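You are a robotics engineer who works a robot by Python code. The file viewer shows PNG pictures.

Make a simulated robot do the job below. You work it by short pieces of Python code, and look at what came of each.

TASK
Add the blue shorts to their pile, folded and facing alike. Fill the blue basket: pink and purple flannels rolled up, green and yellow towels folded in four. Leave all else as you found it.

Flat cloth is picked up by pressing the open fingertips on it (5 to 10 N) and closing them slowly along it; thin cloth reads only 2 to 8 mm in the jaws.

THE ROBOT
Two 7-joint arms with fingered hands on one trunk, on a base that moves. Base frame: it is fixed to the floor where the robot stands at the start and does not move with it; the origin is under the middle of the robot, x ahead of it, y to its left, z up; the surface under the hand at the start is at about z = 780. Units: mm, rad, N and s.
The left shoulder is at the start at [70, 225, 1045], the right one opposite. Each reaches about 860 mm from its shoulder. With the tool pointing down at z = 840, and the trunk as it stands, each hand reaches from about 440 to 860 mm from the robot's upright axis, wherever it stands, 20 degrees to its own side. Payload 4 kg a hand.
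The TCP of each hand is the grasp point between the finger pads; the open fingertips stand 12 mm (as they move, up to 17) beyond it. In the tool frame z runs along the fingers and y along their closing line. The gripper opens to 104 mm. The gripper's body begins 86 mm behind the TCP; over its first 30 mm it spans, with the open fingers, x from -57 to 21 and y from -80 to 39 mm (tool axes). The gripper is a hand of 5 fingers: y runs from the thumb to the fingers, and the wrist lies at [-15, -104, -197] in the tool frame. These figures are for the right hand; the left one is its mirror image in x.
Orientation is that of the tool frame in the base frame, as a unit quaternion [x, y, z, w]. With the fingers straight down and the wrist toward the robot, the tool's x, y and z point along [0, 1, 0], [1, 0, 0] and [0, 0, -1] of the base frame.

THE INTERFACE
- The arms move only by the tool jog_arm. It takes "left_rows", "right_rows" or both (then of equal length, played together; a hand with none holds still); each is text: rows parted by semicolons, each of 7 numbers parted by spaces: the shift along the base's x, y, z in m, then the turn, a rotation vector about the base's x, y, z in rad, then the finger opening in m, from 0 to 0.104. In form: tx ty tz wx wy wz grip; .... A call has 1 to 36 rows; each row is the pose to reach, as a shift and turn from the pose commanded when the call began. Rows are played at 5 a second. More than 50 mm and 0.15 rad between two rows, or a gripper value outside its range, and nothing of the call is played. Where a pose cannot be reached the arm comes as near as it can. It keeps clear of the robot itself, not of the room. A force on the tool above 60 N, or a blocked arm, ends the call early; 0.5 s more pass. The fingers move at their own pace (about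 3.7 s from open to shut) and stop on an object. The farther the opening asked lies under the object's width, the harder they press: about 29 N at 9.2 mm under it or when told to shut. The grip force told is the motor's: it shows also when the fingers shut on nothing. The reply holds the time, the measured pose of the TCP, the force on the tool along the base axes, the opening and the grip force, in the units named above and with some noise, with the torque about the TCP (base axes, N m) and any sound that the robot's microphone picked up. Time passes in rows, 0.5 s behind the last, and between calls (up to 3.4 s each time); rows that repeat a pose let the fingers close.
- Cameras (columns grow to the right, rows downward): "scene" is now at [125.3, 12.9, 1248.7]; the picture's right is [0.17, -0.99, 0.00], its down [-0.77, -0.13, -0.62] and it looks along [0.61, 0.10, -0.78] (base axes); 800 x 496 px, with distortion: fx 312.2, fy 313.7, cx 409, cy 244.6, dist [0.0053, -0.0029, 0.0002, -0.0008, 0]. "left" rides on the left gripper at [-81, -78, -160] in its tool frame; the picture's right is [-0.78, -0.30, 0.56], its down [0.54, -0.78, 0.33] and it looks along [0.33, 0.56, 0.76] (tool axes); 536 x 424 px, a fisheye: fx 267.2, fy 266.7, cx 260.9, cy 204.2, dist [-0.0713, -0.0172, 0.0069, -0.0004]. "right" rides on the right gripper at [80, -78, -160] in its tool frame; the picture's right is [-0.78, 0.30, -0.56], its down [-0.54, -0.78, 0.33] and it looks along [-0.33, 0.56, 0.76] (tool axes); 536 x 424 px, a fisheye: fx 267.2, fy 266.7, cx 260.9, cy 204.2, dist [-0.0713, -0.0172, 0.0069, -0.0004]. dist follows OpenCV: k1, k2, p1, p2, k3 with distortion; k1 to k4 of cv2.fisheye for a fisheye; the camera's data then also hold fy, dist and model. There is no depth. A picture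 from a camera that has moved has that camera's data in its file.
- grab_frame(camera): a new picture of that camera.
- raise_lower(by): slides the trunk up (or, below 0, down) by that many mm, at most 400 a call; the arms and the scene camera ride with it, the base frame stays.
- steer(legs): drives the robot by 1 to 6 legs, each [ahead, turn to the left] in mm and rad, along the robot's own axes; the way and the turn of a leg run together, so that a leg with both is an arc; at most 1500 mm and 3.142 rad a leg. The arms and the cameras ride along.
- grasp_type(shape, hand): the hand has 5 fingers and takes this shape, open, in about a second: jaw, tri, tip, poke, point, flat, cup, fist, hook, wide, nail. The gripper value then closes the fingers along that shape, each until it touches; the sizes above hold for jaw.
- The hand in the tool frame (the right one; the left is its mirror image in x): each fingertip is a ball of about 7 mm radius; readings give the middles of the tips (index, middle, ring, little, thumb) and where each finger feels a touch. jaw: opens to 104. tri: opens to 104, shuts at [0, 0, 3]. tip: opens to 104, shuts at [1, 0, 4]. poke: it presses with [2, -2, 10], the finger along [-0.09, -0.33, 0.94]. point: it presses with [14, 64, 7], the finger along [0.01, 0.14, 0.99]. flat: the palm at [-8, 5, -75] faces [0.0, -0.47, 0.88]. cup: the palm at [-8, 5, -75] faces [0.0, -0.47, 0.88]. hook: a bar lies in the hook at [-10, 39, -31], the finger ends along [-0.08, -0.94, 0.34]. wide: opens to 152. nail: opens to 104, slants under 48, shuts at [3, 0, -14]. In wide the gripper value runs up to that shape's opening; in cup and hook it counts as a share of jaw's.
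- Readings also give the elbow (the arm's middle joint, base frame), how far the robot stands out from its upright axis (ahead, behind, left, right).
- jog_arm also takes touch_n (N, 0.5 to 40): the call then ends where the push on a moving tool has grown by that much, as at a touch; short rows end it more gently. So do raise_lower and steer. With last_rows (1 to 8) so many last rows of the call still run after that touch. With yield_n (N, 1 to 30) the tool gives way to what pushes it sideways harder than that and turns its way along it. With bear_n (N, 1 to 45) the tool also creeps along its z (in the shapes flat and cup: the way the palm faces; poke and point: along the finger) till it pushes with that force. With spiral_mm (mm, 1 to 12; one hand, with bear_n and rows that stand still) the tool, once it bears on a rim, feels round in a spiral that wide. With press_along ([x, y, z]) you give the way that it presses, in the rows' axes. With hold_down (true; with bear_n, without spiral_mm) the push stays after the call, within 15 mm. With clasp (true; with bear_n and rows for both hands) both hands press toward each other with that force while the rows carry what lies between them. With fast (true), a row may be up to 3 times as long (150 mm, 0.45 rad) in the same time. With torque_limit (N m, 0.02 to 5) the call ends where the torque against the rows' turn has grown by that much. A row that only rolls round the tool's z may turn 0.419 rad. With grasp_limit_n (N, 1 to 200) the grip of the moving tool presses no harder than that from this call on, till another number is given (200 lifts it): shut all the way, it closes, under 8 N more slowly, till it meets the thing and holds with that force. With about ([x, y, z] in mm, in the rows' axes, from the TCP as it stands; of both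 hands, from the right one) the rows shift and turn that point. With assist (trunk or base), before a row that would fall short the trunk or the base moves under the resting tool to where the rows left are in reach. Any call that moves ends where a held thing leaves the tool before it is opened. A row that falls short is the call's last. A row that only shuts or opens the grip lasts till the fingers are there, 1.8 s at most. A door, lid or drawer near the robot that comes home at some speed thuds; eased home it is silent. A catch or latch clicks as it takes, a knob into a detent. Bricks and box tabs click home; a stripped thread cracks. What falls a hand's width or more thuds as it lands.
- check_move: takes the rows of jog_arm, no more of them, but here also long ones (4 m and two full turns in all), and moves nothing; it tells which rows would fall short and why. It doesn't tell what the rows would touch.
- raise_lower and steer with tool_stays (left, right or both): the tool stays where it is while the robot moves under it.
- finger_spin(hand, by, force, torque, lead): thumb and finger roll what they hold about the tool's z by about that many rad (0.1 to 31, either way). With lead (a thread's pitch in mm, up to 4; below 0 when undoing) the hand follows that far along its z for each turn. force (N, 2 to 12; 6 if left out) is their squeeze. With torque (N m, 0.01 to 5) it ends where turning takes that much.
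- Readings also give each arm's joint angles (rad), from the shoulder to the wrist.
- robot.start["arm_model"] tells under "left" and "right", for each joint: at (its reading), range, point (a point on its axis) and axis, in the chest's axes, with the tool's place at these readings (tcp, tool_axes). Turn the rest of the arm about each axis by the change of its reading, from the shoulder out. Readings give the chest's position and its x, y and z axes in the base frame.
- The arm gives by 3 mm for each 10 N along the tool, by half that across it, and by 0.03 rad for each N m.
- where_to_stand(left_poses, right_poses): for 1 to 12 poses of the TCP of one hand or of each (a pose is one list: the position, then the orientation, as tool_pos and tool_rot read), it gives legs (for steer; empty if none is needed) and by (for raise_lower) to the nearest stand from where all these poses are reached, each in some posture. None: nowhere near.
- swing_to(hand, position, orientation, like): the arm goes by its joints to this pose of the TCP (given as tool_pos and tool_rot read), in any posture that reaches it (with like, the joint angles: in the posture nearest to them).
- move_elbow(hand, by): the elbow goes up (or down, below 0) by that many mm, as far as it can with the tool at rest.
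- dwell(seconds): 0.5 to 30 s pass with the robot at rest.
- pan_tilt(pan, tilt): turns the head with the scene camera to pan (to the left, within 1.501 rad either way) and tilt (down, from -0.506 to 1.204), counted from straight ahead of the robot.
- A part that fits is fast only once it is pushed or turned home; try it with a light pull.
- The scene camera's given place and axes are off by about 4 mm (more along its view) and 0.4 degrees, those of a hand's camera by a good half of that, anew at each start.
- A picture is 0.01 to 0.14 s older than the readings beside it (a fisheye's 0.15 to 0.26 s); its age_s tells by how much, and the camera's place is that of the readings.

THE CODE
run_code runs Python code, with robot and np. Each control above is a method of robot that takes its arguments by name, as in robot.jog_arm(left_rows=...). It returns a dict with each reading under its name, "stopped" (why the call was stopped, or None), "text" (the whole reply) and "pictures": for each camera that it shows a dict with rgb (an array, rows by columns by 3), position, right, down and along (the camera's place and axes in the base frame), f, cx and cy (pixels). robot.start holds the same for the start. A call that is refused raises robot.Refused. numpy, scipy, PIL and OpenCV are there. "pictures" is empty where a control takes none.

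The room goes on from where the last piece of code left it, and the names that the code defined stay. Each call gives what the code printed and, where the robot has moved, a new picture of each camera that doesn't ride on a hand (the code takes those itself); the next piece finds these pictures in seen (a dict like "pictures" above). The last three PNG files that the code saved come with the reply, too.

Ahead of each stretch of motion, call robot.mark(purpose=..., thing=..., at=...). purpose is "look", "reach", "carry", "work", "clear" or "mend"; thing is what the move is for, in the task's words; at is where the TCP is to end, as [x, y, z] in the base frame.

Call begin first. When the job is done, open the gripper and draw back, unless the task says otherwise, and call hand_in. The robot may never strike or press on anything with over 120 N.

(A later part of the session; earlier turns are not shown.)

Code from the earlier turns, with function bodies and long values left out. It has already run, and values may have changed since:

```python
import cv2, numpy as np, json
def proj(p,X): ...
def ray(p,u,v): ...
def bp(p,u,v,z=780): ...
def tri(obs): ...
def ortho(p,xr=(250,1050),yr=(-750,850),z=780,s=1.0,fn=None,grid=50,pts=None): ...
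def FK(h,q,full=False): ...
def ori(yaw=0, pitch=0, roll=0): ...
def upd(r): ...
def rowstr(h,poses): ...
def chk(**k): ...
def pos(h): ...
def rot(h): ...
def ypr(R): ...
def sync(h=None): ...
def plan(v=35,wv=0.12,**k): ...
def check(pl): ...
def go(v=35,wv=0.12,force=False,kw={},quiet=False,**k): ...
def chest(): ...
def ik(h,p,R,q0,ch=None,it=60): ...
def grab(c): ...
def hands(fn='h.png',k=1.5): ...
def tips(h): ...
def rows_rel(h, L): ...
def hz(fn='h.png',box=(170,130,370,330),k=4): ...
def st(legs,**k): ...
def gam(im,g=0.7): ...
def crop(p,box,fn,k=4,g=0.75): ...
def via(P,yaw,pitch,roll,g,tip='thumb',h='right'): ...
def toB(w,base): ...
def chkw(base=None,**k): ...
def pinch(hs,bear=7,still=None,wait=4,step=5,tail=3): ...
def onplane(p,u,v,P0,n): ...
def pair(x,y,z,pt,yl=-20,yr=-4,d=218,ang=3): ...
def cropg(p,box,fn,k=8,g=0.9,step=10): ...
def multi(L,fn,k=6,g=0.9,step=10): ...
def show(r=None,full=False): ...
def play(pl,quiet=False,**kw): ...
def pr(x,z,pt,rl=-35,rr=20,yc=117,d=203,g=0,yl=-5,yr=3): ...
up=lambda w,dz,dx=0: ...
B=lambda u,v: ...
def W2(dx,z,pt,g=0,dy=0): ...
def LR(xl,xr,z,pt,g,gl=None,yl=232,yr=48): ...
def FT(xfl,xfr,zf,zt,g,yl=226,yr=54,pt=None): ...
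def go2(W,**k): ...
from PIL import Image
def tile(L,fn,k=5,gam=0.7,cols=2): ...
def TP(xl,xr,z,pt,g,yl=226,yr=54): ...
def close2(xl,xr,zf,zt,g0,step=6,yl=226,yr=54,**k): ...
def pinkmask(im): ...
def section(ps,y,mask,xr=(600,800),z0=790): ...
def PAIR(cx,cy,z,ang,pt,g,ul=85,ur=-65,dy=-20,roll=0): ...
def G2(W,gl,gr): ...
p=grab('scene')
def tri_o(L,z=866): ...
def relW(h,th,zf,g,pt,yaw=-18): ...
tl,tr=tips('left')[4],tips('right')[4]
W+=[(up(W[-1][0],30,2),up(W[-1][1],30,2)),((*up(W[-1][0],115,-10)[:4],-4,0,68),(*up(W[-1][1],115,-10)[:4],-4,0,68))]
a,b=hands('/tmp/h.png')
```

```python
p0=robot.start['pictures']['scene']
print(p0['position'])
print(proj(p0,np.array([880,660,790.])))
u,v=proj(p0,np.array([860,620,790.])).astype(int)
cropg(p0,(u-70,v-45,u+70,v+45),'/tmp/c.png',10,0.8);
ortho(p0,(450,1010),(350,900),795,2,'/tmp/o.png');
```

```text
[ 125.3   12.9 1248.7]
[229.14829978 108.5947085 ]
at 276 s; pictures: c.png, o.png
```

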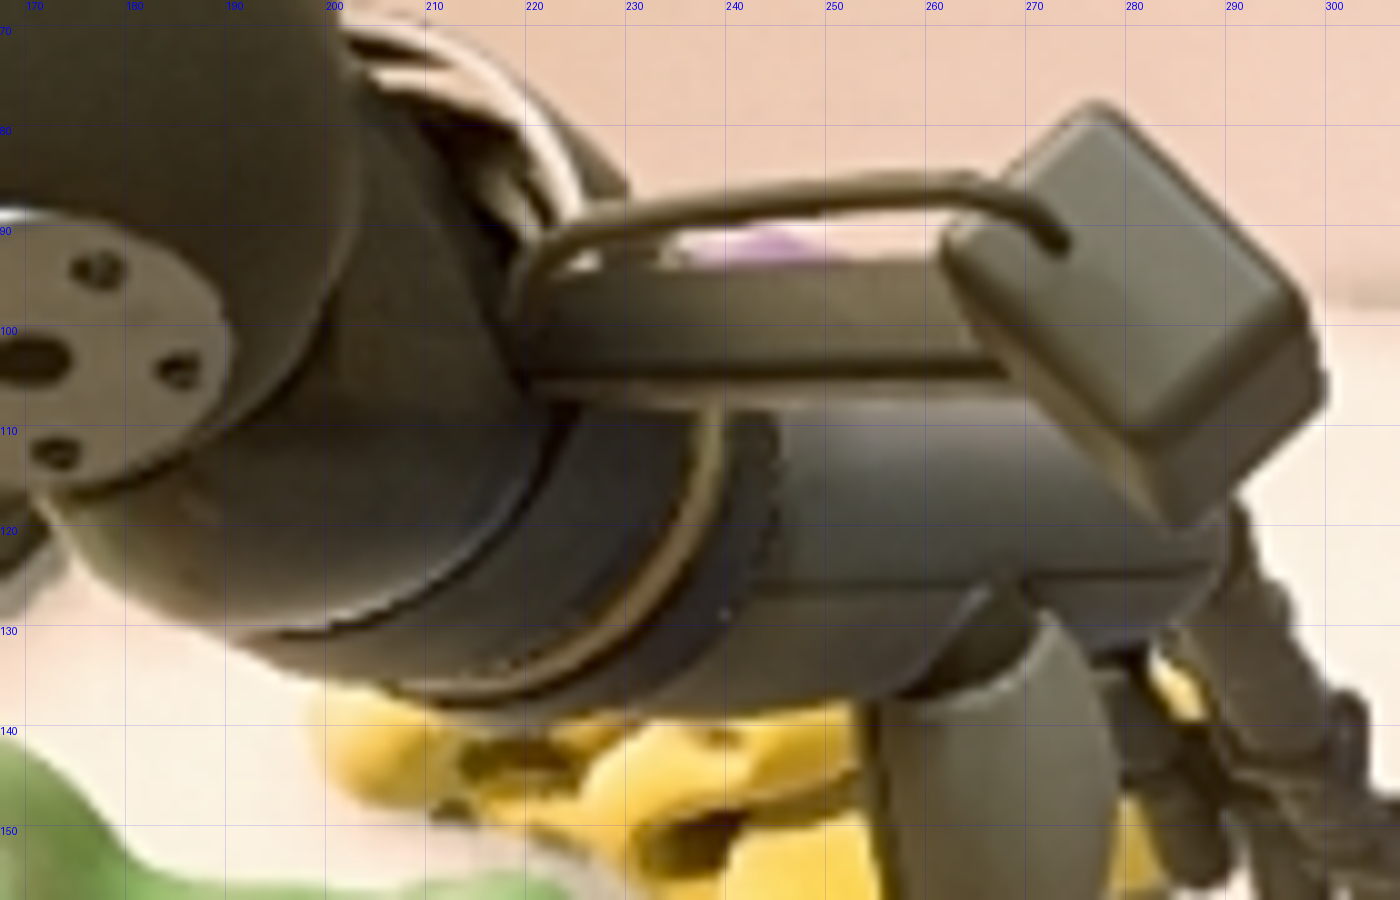

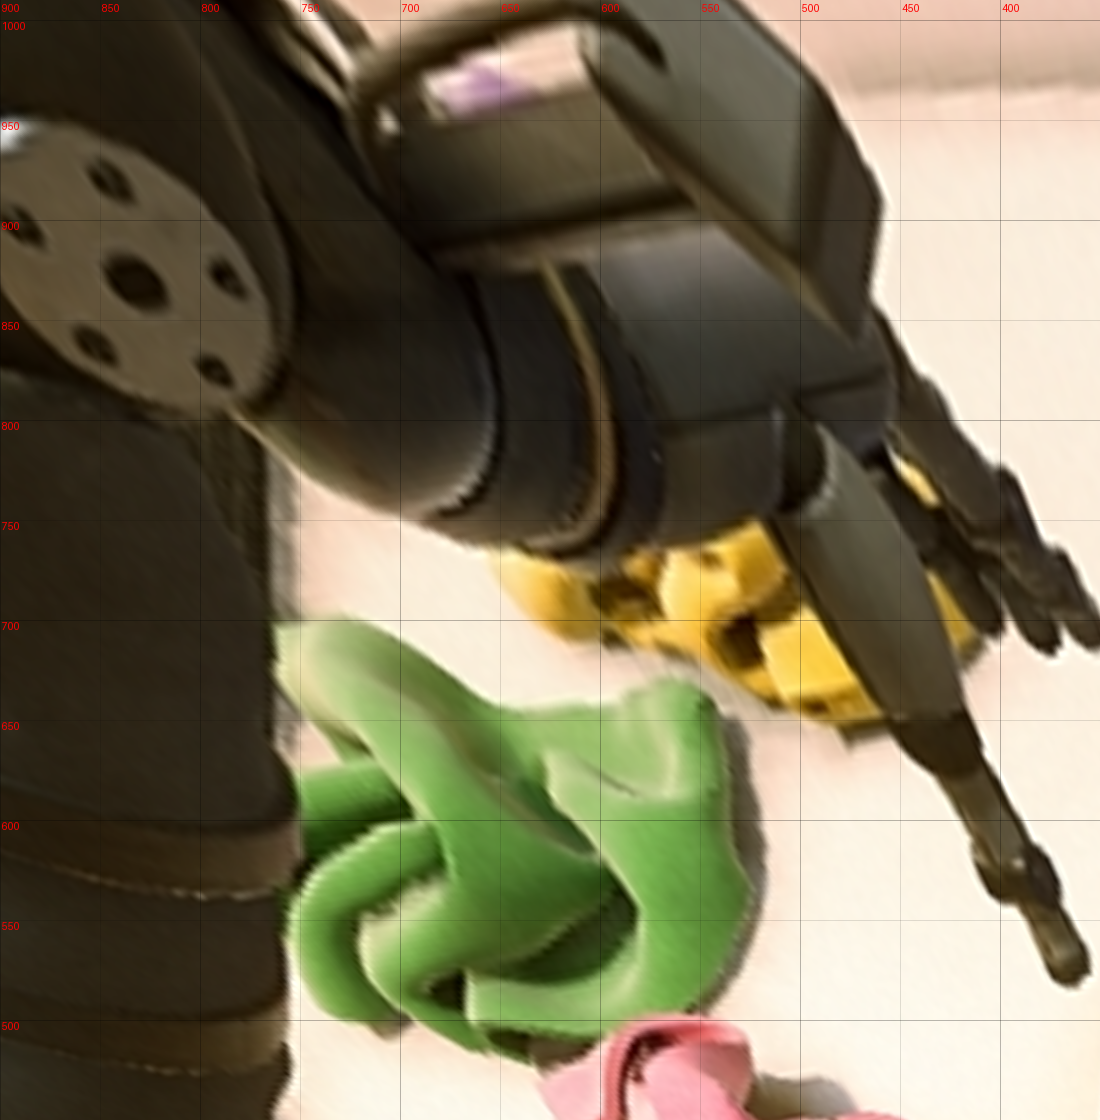

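```python
im=Image.open('/tmp/s.png').crop((330,120,630,330)).resize((1500,1050),Image.BICUBIC); im.save('/tmp/c.png')
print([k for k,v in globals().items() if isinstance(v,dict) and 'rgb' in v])
```

```text
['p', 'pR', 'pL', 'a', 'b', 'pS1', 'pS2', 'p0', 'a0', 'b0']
at 276 s; pictures: c.png
```

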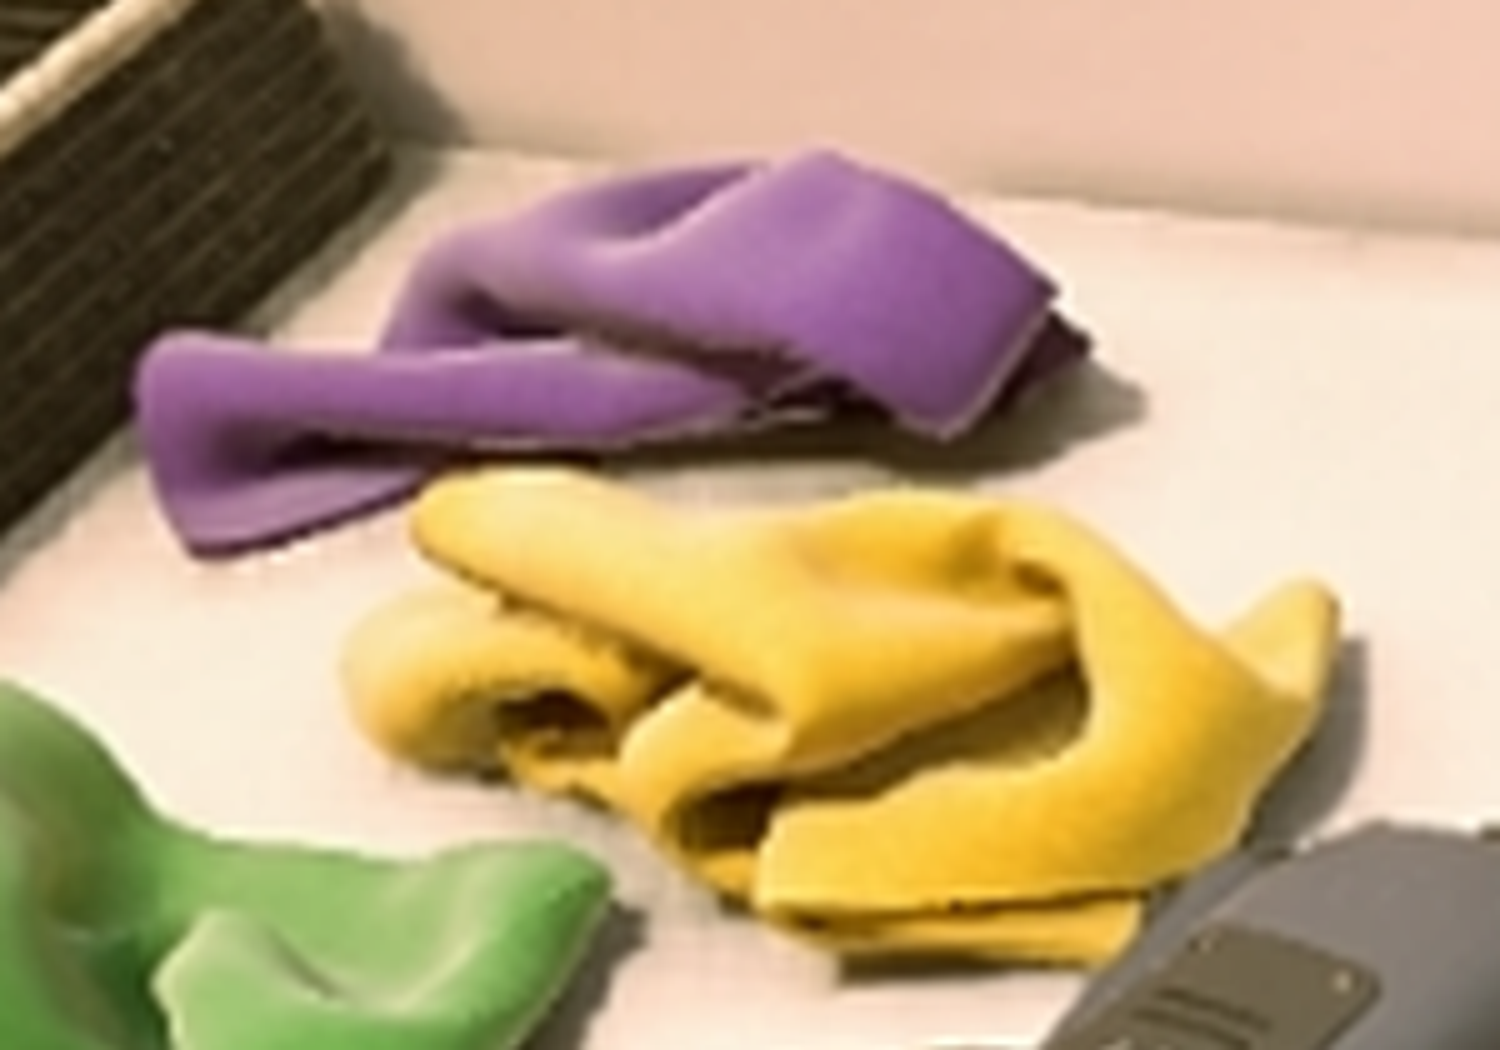

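```python
robot.mark(purpose='reach',thing='purple flannel',at=[790,530,905])
r=st([[0,0.26]])
r=go(v=48,wv=0.14,left=[(760,230,945,10,10,0,56),(790,520,905,25,22,0,50)],right=[(690,-200,960,-10,10,0,60),(600,-130,990,0,25,10,50)])
r=upd(robot.pan_tilt(pan=0.42,tilt=0.8))
a,b=hands('/tmp/h.png');p=grab('scene')
```

```text
left [775.2, -93.8, 923.0] ypr [-3.0, -4.0, 0.0] w 67.9 gf 0.0 F [-0.6, 1.4, -0.9] elb [495.0, 170.0, 1109.0] q [1.76, -0.01, -1.66, 0.9, 1.3, -1.28, 0.98]
right [818.6, -237.3, 924.3] ypr [-3.0, -4.0, -0.0] w 69.8 gf 0.1 F [0.5, 1.0, 0.0] elb [444.0, -365.0, 1083.0] q [1.68, 0.4, -1.5, 0.93, 1.29, -1.22, 0.55]
t 277.6 base [85.6, -4.2, -0.071] chest z 1049.0
left [789.7, 520.7, 905.4] ypr [25.0, 22.0, -0.0] w 50.5 gf 0.1 F [-0.8, 1.6, 0.0] elb [321.0, 510.0, 1065.0] q [1.73, 1.23, -1.78, 1.38, 0.82, -0.78, 1.03]
right [599.9, -129.6, 990.7] ypr [0.0, 25.0, 10.0] w 49.9 gf 0.1 F [-0.9, -1.6, -2.0] elb [359.0, -481.0, 1089.0] q [1.74, 0.84, -1.47, 2.31, 0.75, -1.34, 1.52]
t 281.0 base [85.6, -4.2, -0.071] chest z 1048.5
at 282 s; pictures: scene, h.png
```

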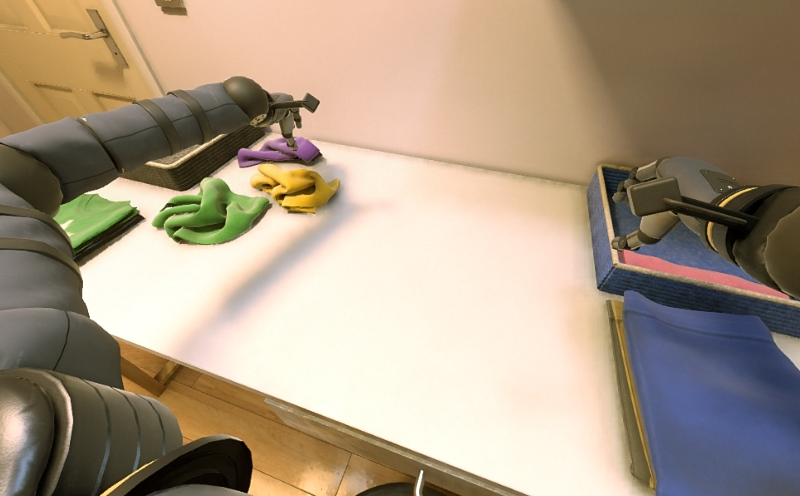

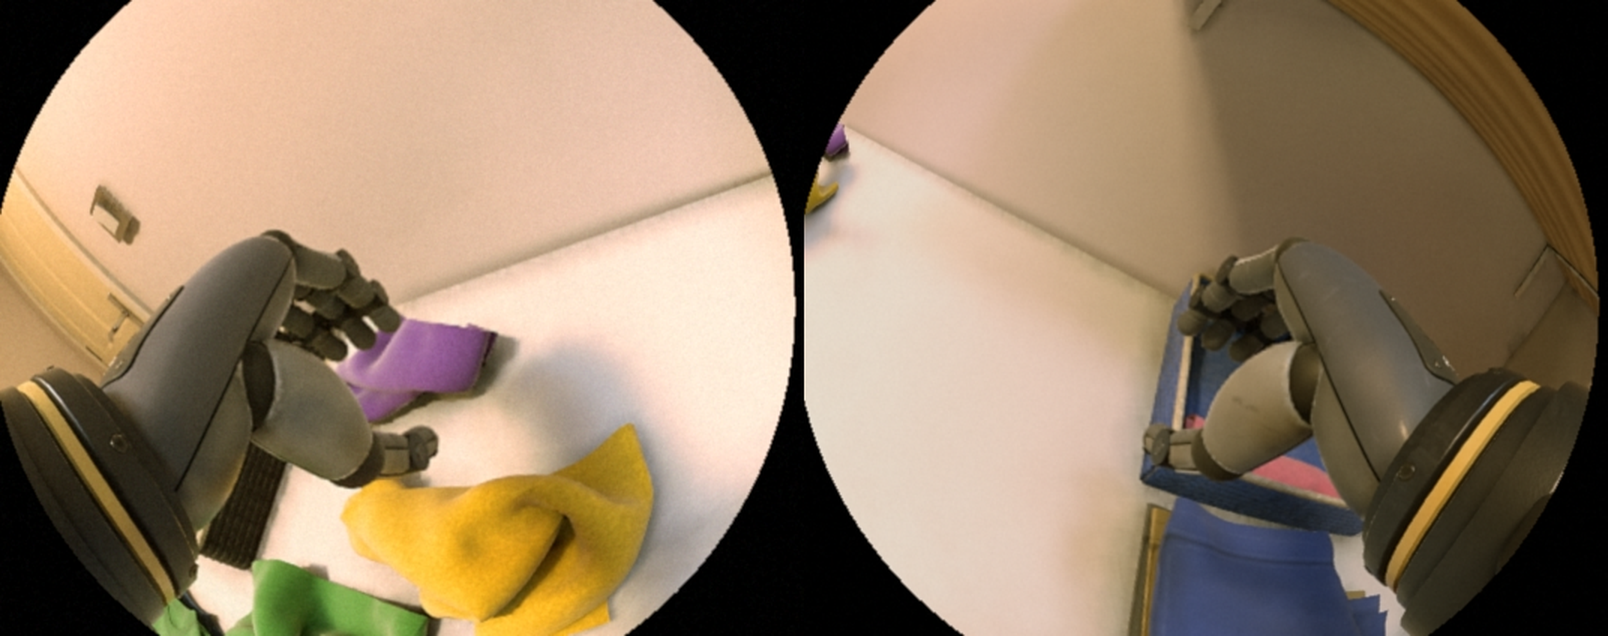

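```python
multi([(a,(220,200,350,290))],'/tmp/m.png',11,0.8); multi([(p,(230,125,340,180))],'/tmp/m2.png',13,0.8)
aP,pP=a,p
```

```text
at 282 s; pictures: m.png, m2.png
```

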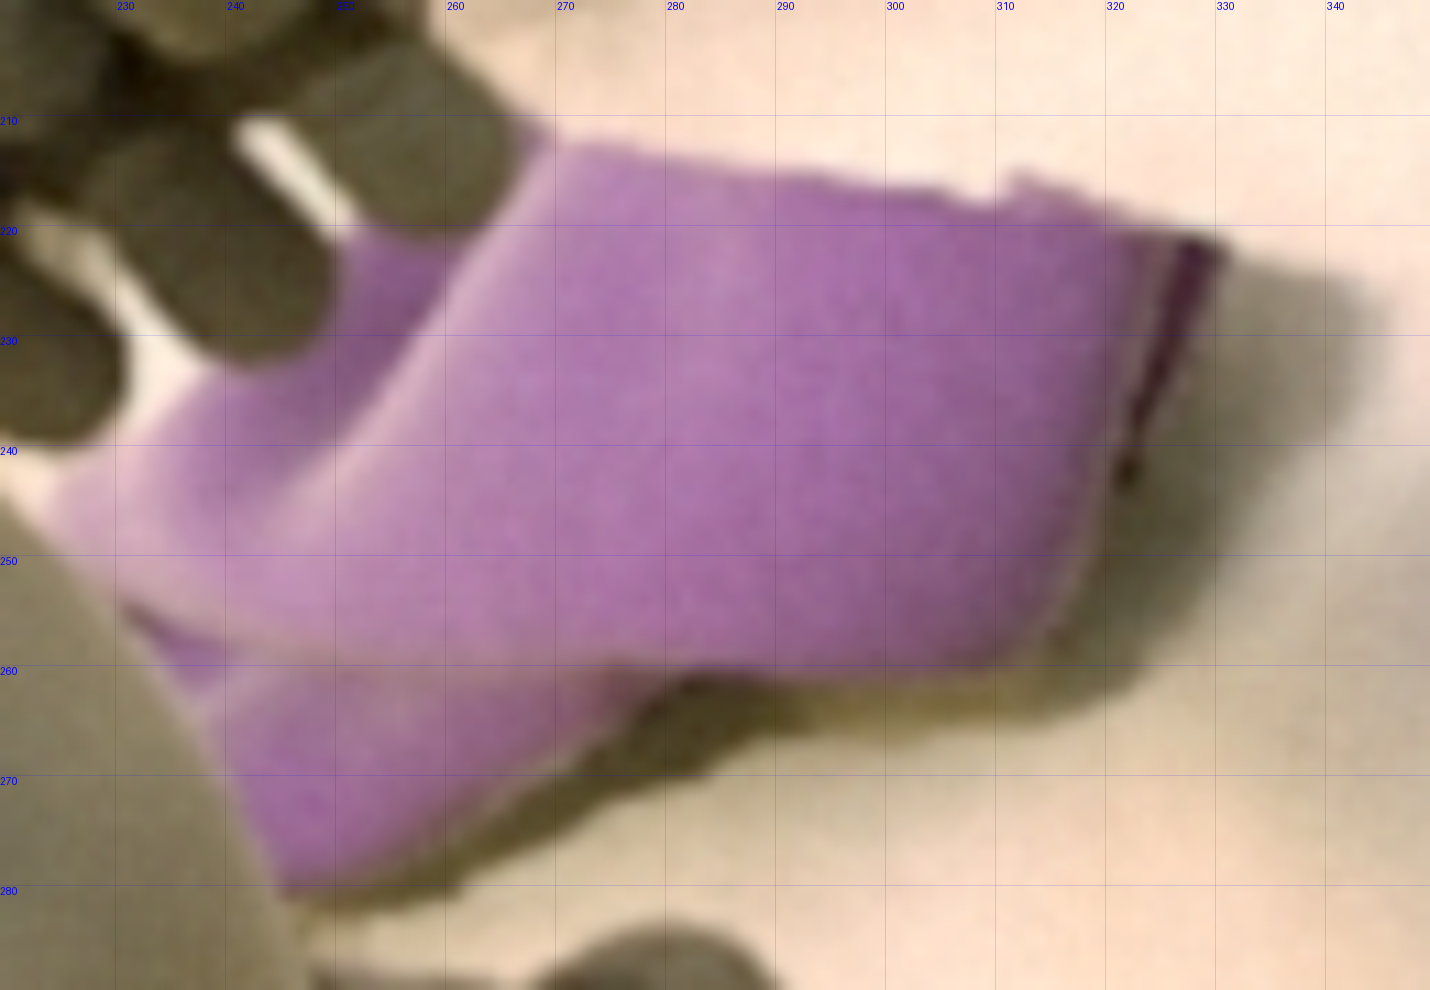

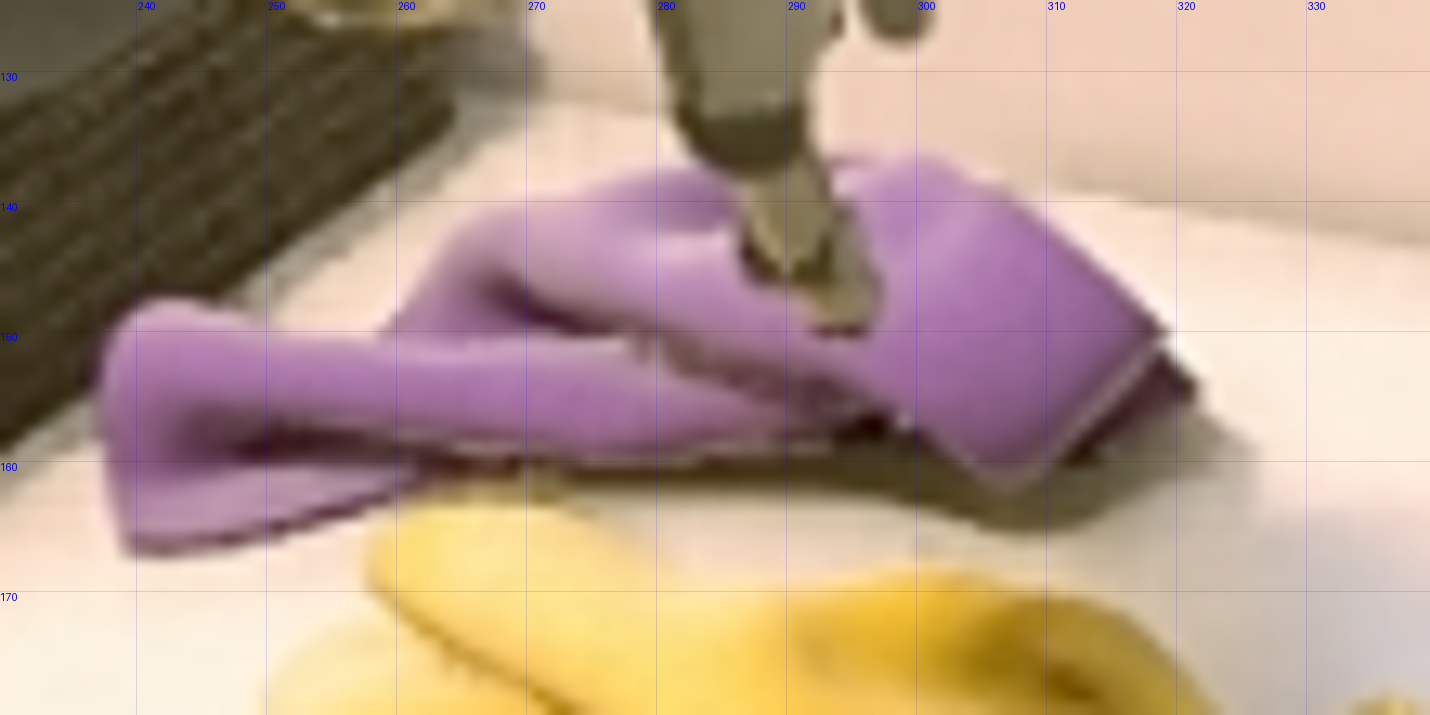

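```python
for n,L in dict(top=[(p,319,150),(a,325,221)],low=[(p,322,155),(a,331,222)],near=[(p,307,162),(a,313,260)],peak=[(p,301,136.5),(a,270,212)]).items(): print(n,tri(L))
print(bp(p,239,167,785),bp(p,241,147,820))
ortho(a,(760,1010),(470,760),805,4,'/tmp/o.png');
```

```text
top (array([889. , 539.5, 809.5]), [[0.5, -0.1], [-0.9, 0.8]])
low (array([909.8, 548.9, 780.8]), [[0.4, -0.1], [-0.7, 0.7]])
near (array([851.6, 561.8, 787.3]), [[0.2, 0.0], [-0.4, 0.2]])
peak (array([911.1, 613.5, 827.8]), [[-1.0, -0.5], [2.1, -0.2]])
[766.60174273 727.87198603 785.        ] [810.85341444 742.36320236 820.        ]
at 282 s; pictures: o.png
```

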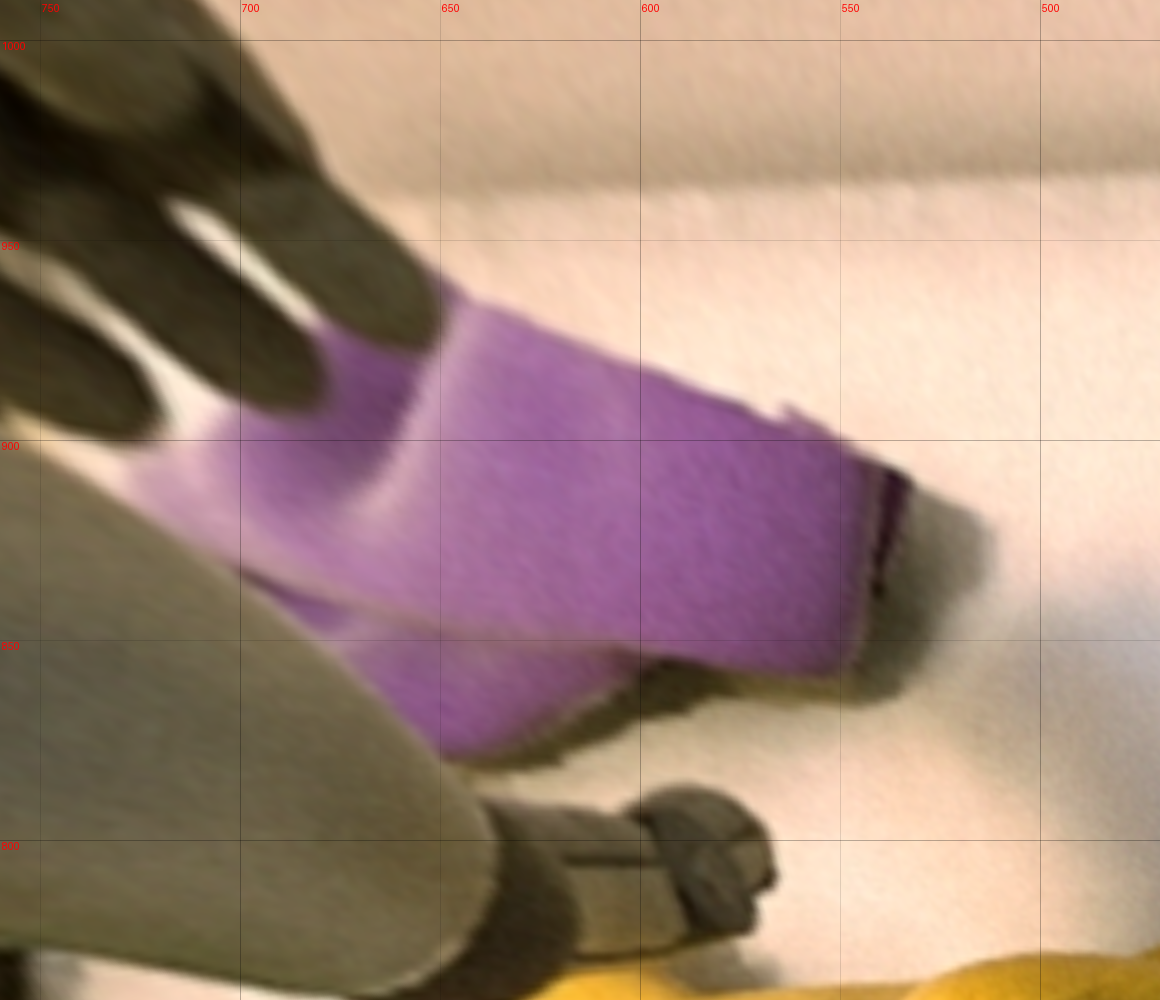

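```python
w=via((857,566,791),25,20,0,50,h='left'); print(np.round(w,1))
robot.mark(purpose='reach',thing='purple flannel',at=[float(v) for v in w[:3]])
r=go(v=[30,15,6],left=[(w[0]-25,w[1]-12,w[2]+65,*w[3:]),up(w,16),w])
print(tips('left'))
a=grab('left');p=grab('scene');tile([(a,(190,160,370,320)),(p,(255,110,345,190))],'/tmp/m.png',k=5)
```

```text
[883.2 578.2 805.2  25.   20.    0.   50. ]
left [882.6, 577.3, 810.4] ypr [25.0, 20.0, 0.0] w 49.3 gf 0.1 F [-2.7, 0.3, 8.7] elb [447.0, 394.0, 1005.0] q [1.41, 0.7, -1.62, 0.28, 1.52, -0.42, 0.19]
right [598.7, -129.9, 990.6] ypr [0.0, 25.0, 10.0] w 49.9 gf 0.2 F [-0.2, -1.1, 0.2] elb [359.0, -481.0, 1089.0] q [1.74, 0.84, -1.47, 2.31, 0.75, -1.34, 1.52]
t 284.7 base [85.6, -4.2, -0.071] chest z 1048.1
[[914. 586. 818.]
 [907. 600. 818.]
 [898. 615. 822.]
 [890. 627. 834.]
 [859. 566. 797.]]
at 285 s; pictures: scene, m.png
```

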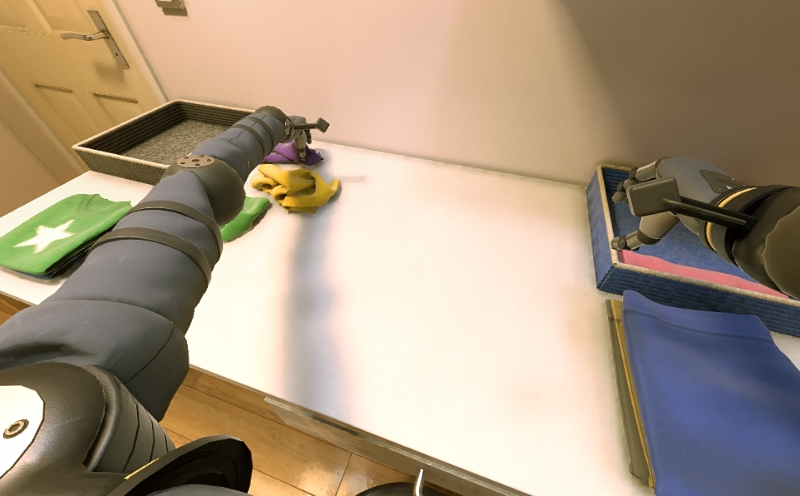

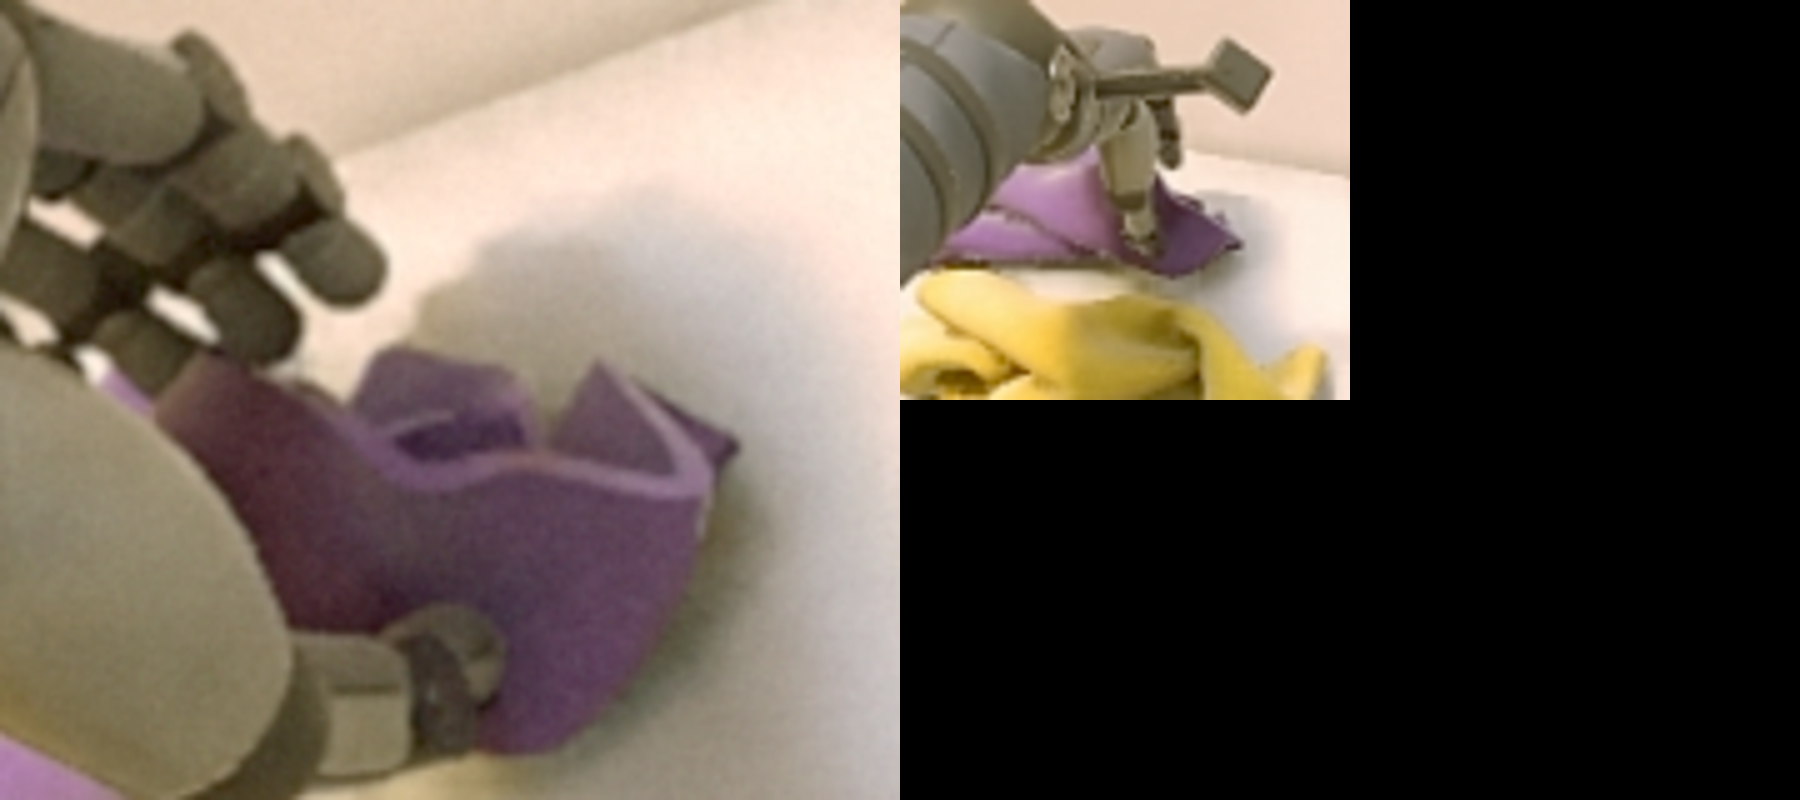

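```python
multi([(a,(220,210,350,320))],'/tmp/m.png',10,0.7); multi([(p,(285,130,335,175))],'/tmp/m2.png',22,0.7)
```

```text
at 285 s; pictures: m.png, m2.png
```

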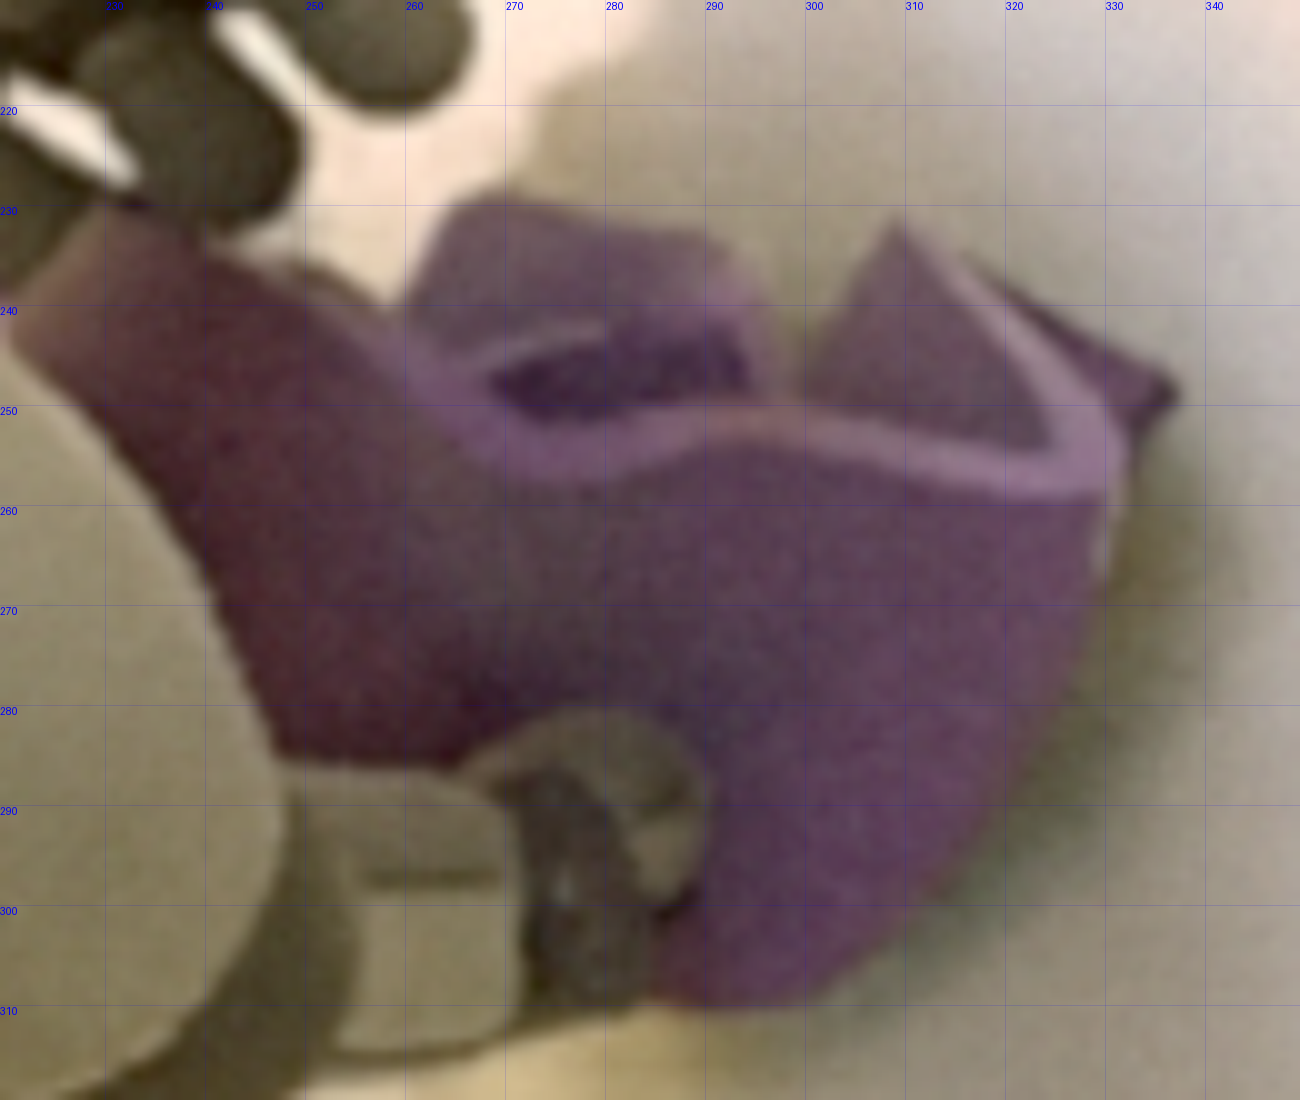

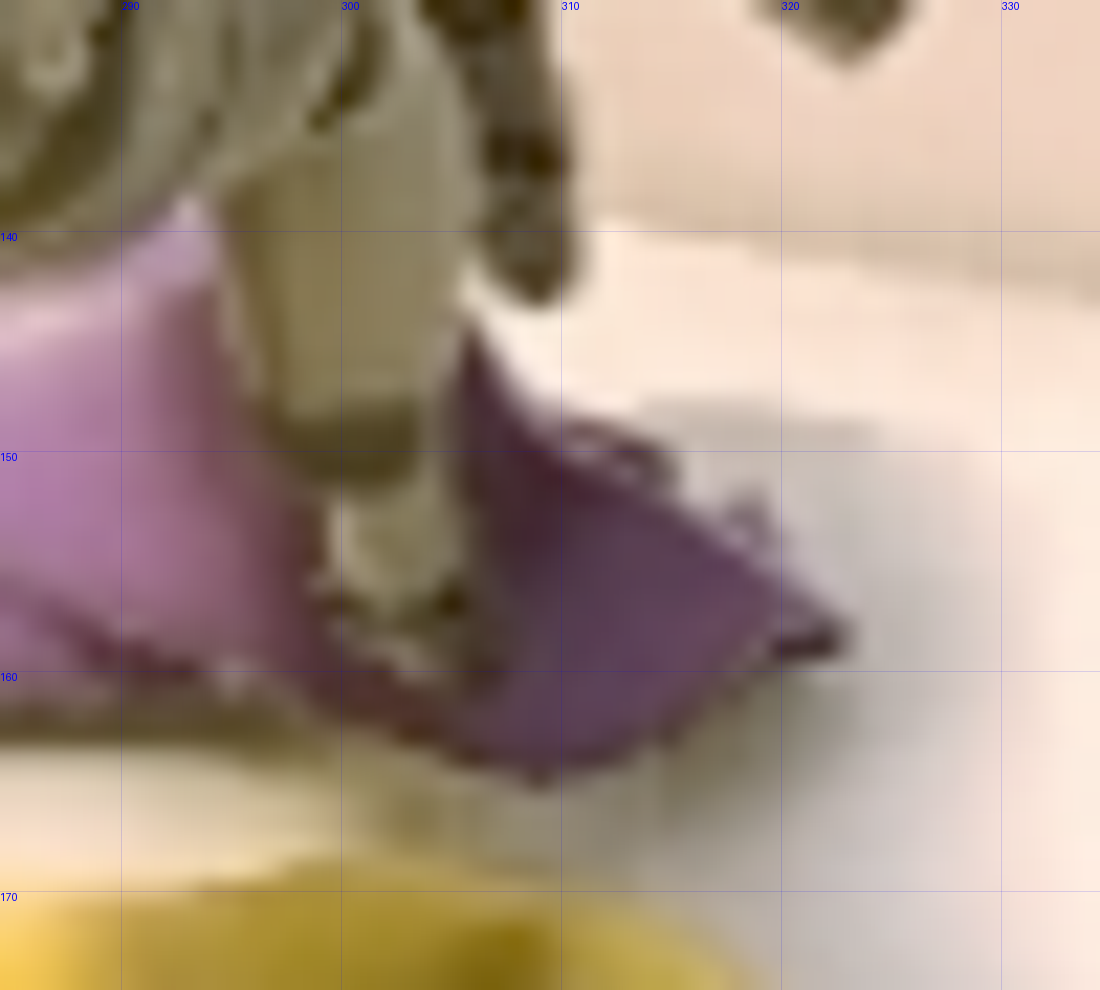

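```python
robot.mark(purpose='work',thing='purple flannel',at=[870,572,803])
W=[via((857+d*0.9,566+d*0.42,z),25,20,0,g,h='left') for d,z,g in [(0,793,42),(0.5,794,34),(1,795,26),(2,796,18),(4,797,10),(5,797,3),(6,797,0),(6,797,0)]]
r=play({'left':[(np.array(w[:3]),ori(*w[3:6]),w[6]/1000) for w in W]})
a=grab('left');p=grab('scene');tile([(a,(190,160,370,320)),(p,(255,110,345,190))],'/tmp/m.png',k=5)
```

```text
left [869.0, 571.8, 802.5] ypr [25.0, 20.0, 0.0] w 12.7 gf 29.2 F [0.1, 1.7, 3.8] elb [421.0, 431.0, 1016.0] q [1.45, 0.84, -1.76, 0.57, 1.28, -0.41, 0.56]
right [599.4, -129.1, 990.5] ypr [0.0, 25.0, 10.0] w 49.9 gf 0.0 F [-0.8, -2.0, 0.0] elb [359.0, -480.0, 1089.0] q [1.74, 0.83, -1.47, 2.31, 0.75, -1.34, 1.52]
t 287.1 base [85.6, -4.2, -0.071] chest z 1048.0
at 287 s; pictures: scene, m.png
```

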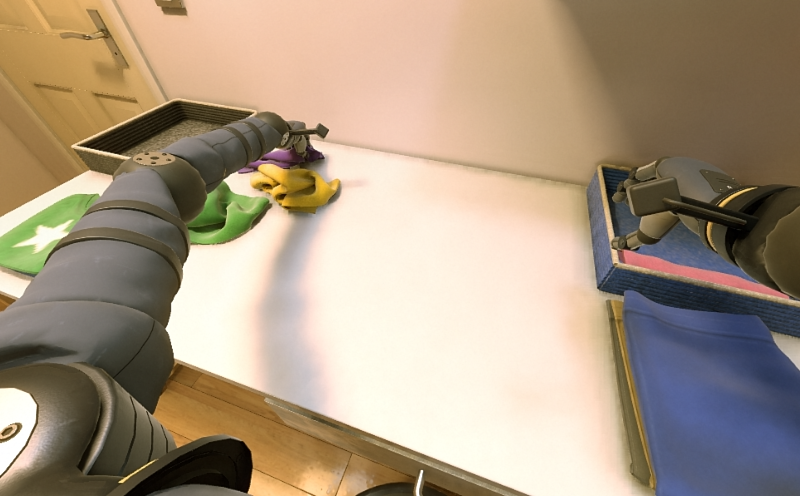

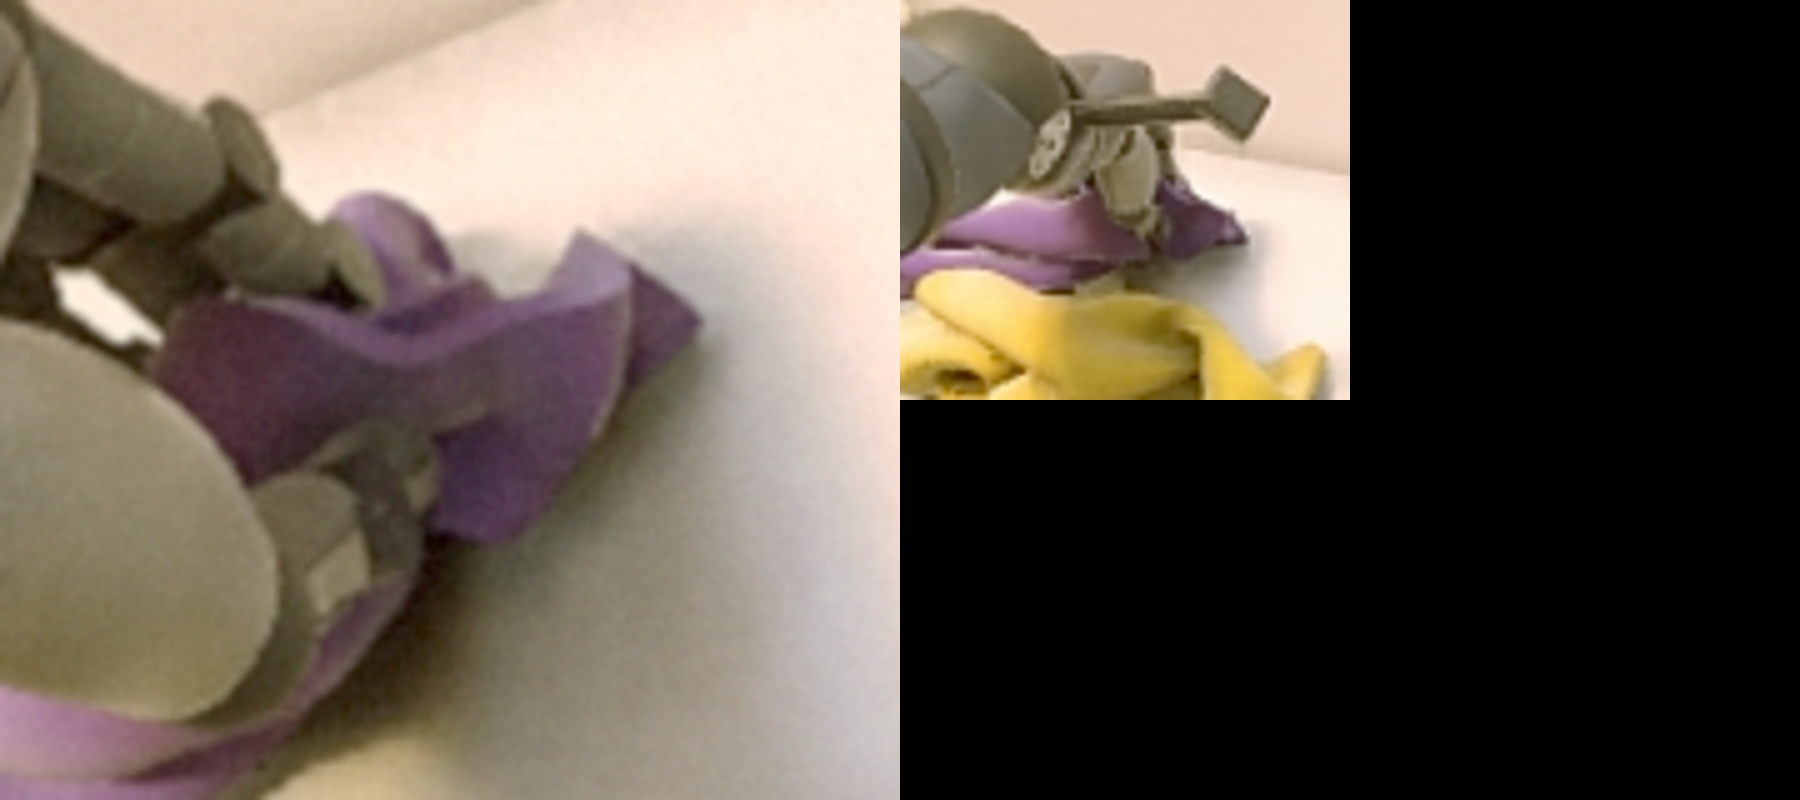

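```python
robot.mark(purpose='carry',thing='purple flannel',at=[620,190,1130])
r=go(v=[25,42,46,46],wv=0.13,left=[(866,566,850,25,22,0,0),(850,500,1020,20,28,0,0),(770,340,1110,5,32,0,0),(620,190,1130,-15,32,0,0)])
r=upd(robot.pan_tilt(pan=0.15,tilt=0.68))
a,b=hands('/tmp/h.png');p=grab('scene')
```

```text
left [619.8, 190.6, 1127.7] ypr [-15.0, 32.0, 0.0] w 8.1 gf 28.7 F [0.6, 1.4, -1.1] elb [297.0, 510.0, 1131.0] q [2.25, 1.22, -1.62, 2.2, 1.19, -1.09, 0.95]
right [600.2, -128.6, 990.1] ypr [0.0, 25.0, 10.0] w 49.9 gf 0.0 F [-0.9, -1.6, -0.5] elb [359.0, -481.0, 1089.0] q [1.74, 0.84, -1.47, 2.31, 0.75, -1.34, 1.52]
t 291.4 base [85.6, -4.2, -0.071] chest z 1048.7
at 293 s; pictures: scene, h.png
```

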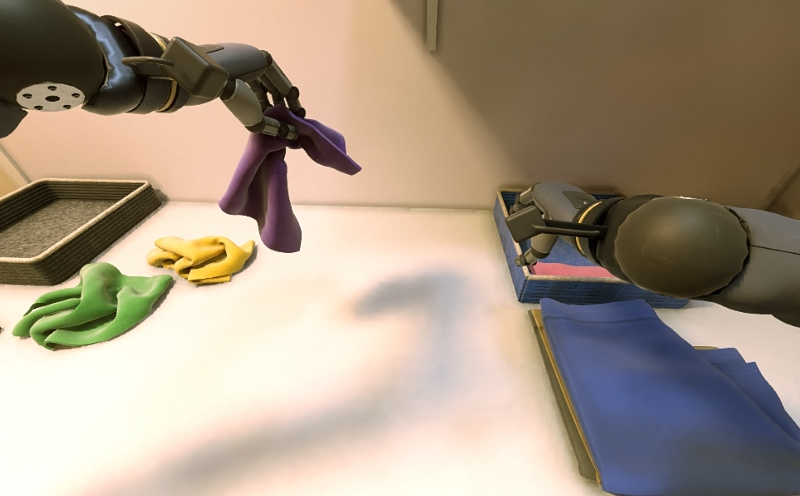

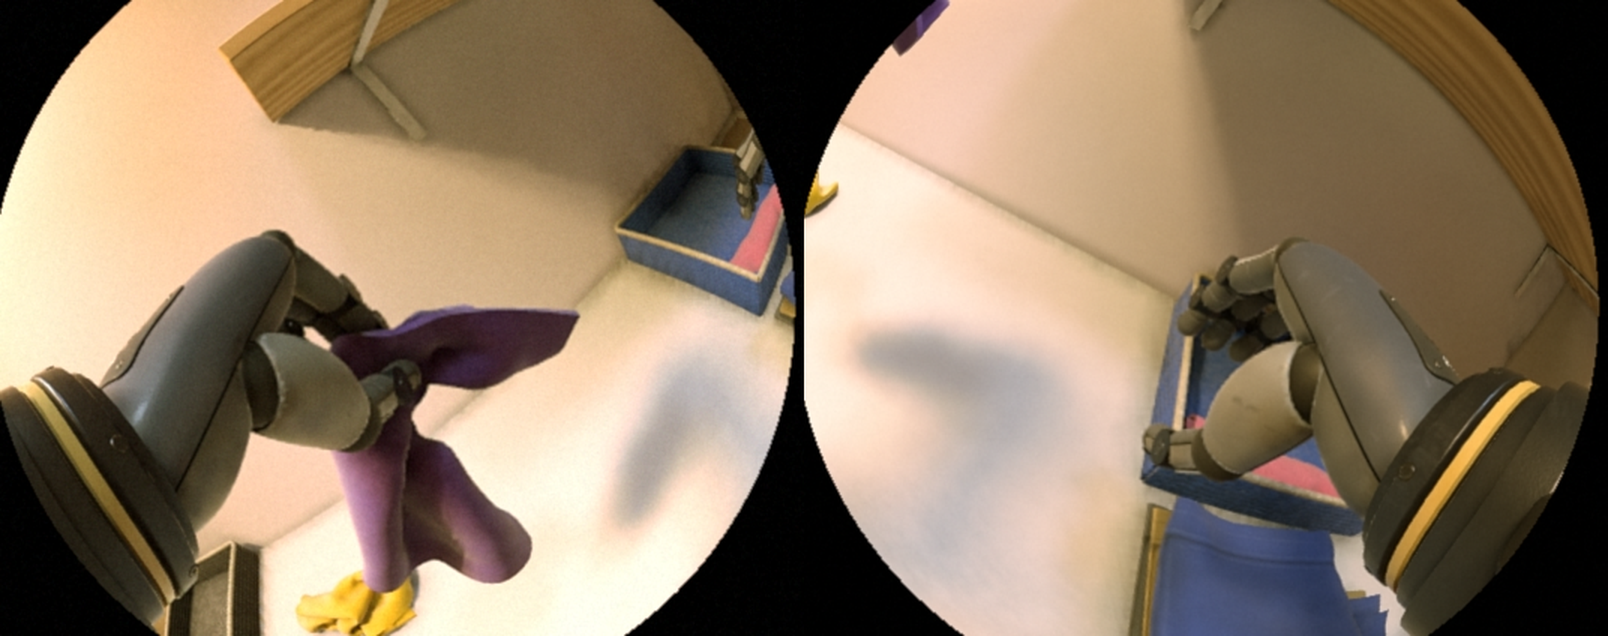

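```python
multi([(a,(250,190,400,280))],'/tmp/m.png',10,0.6); multi([(p,(210,90,375,260))],'/tmp/m2.png',7,0.6)
```

```text
at 293 s; pictures: m.png, m2.png
```

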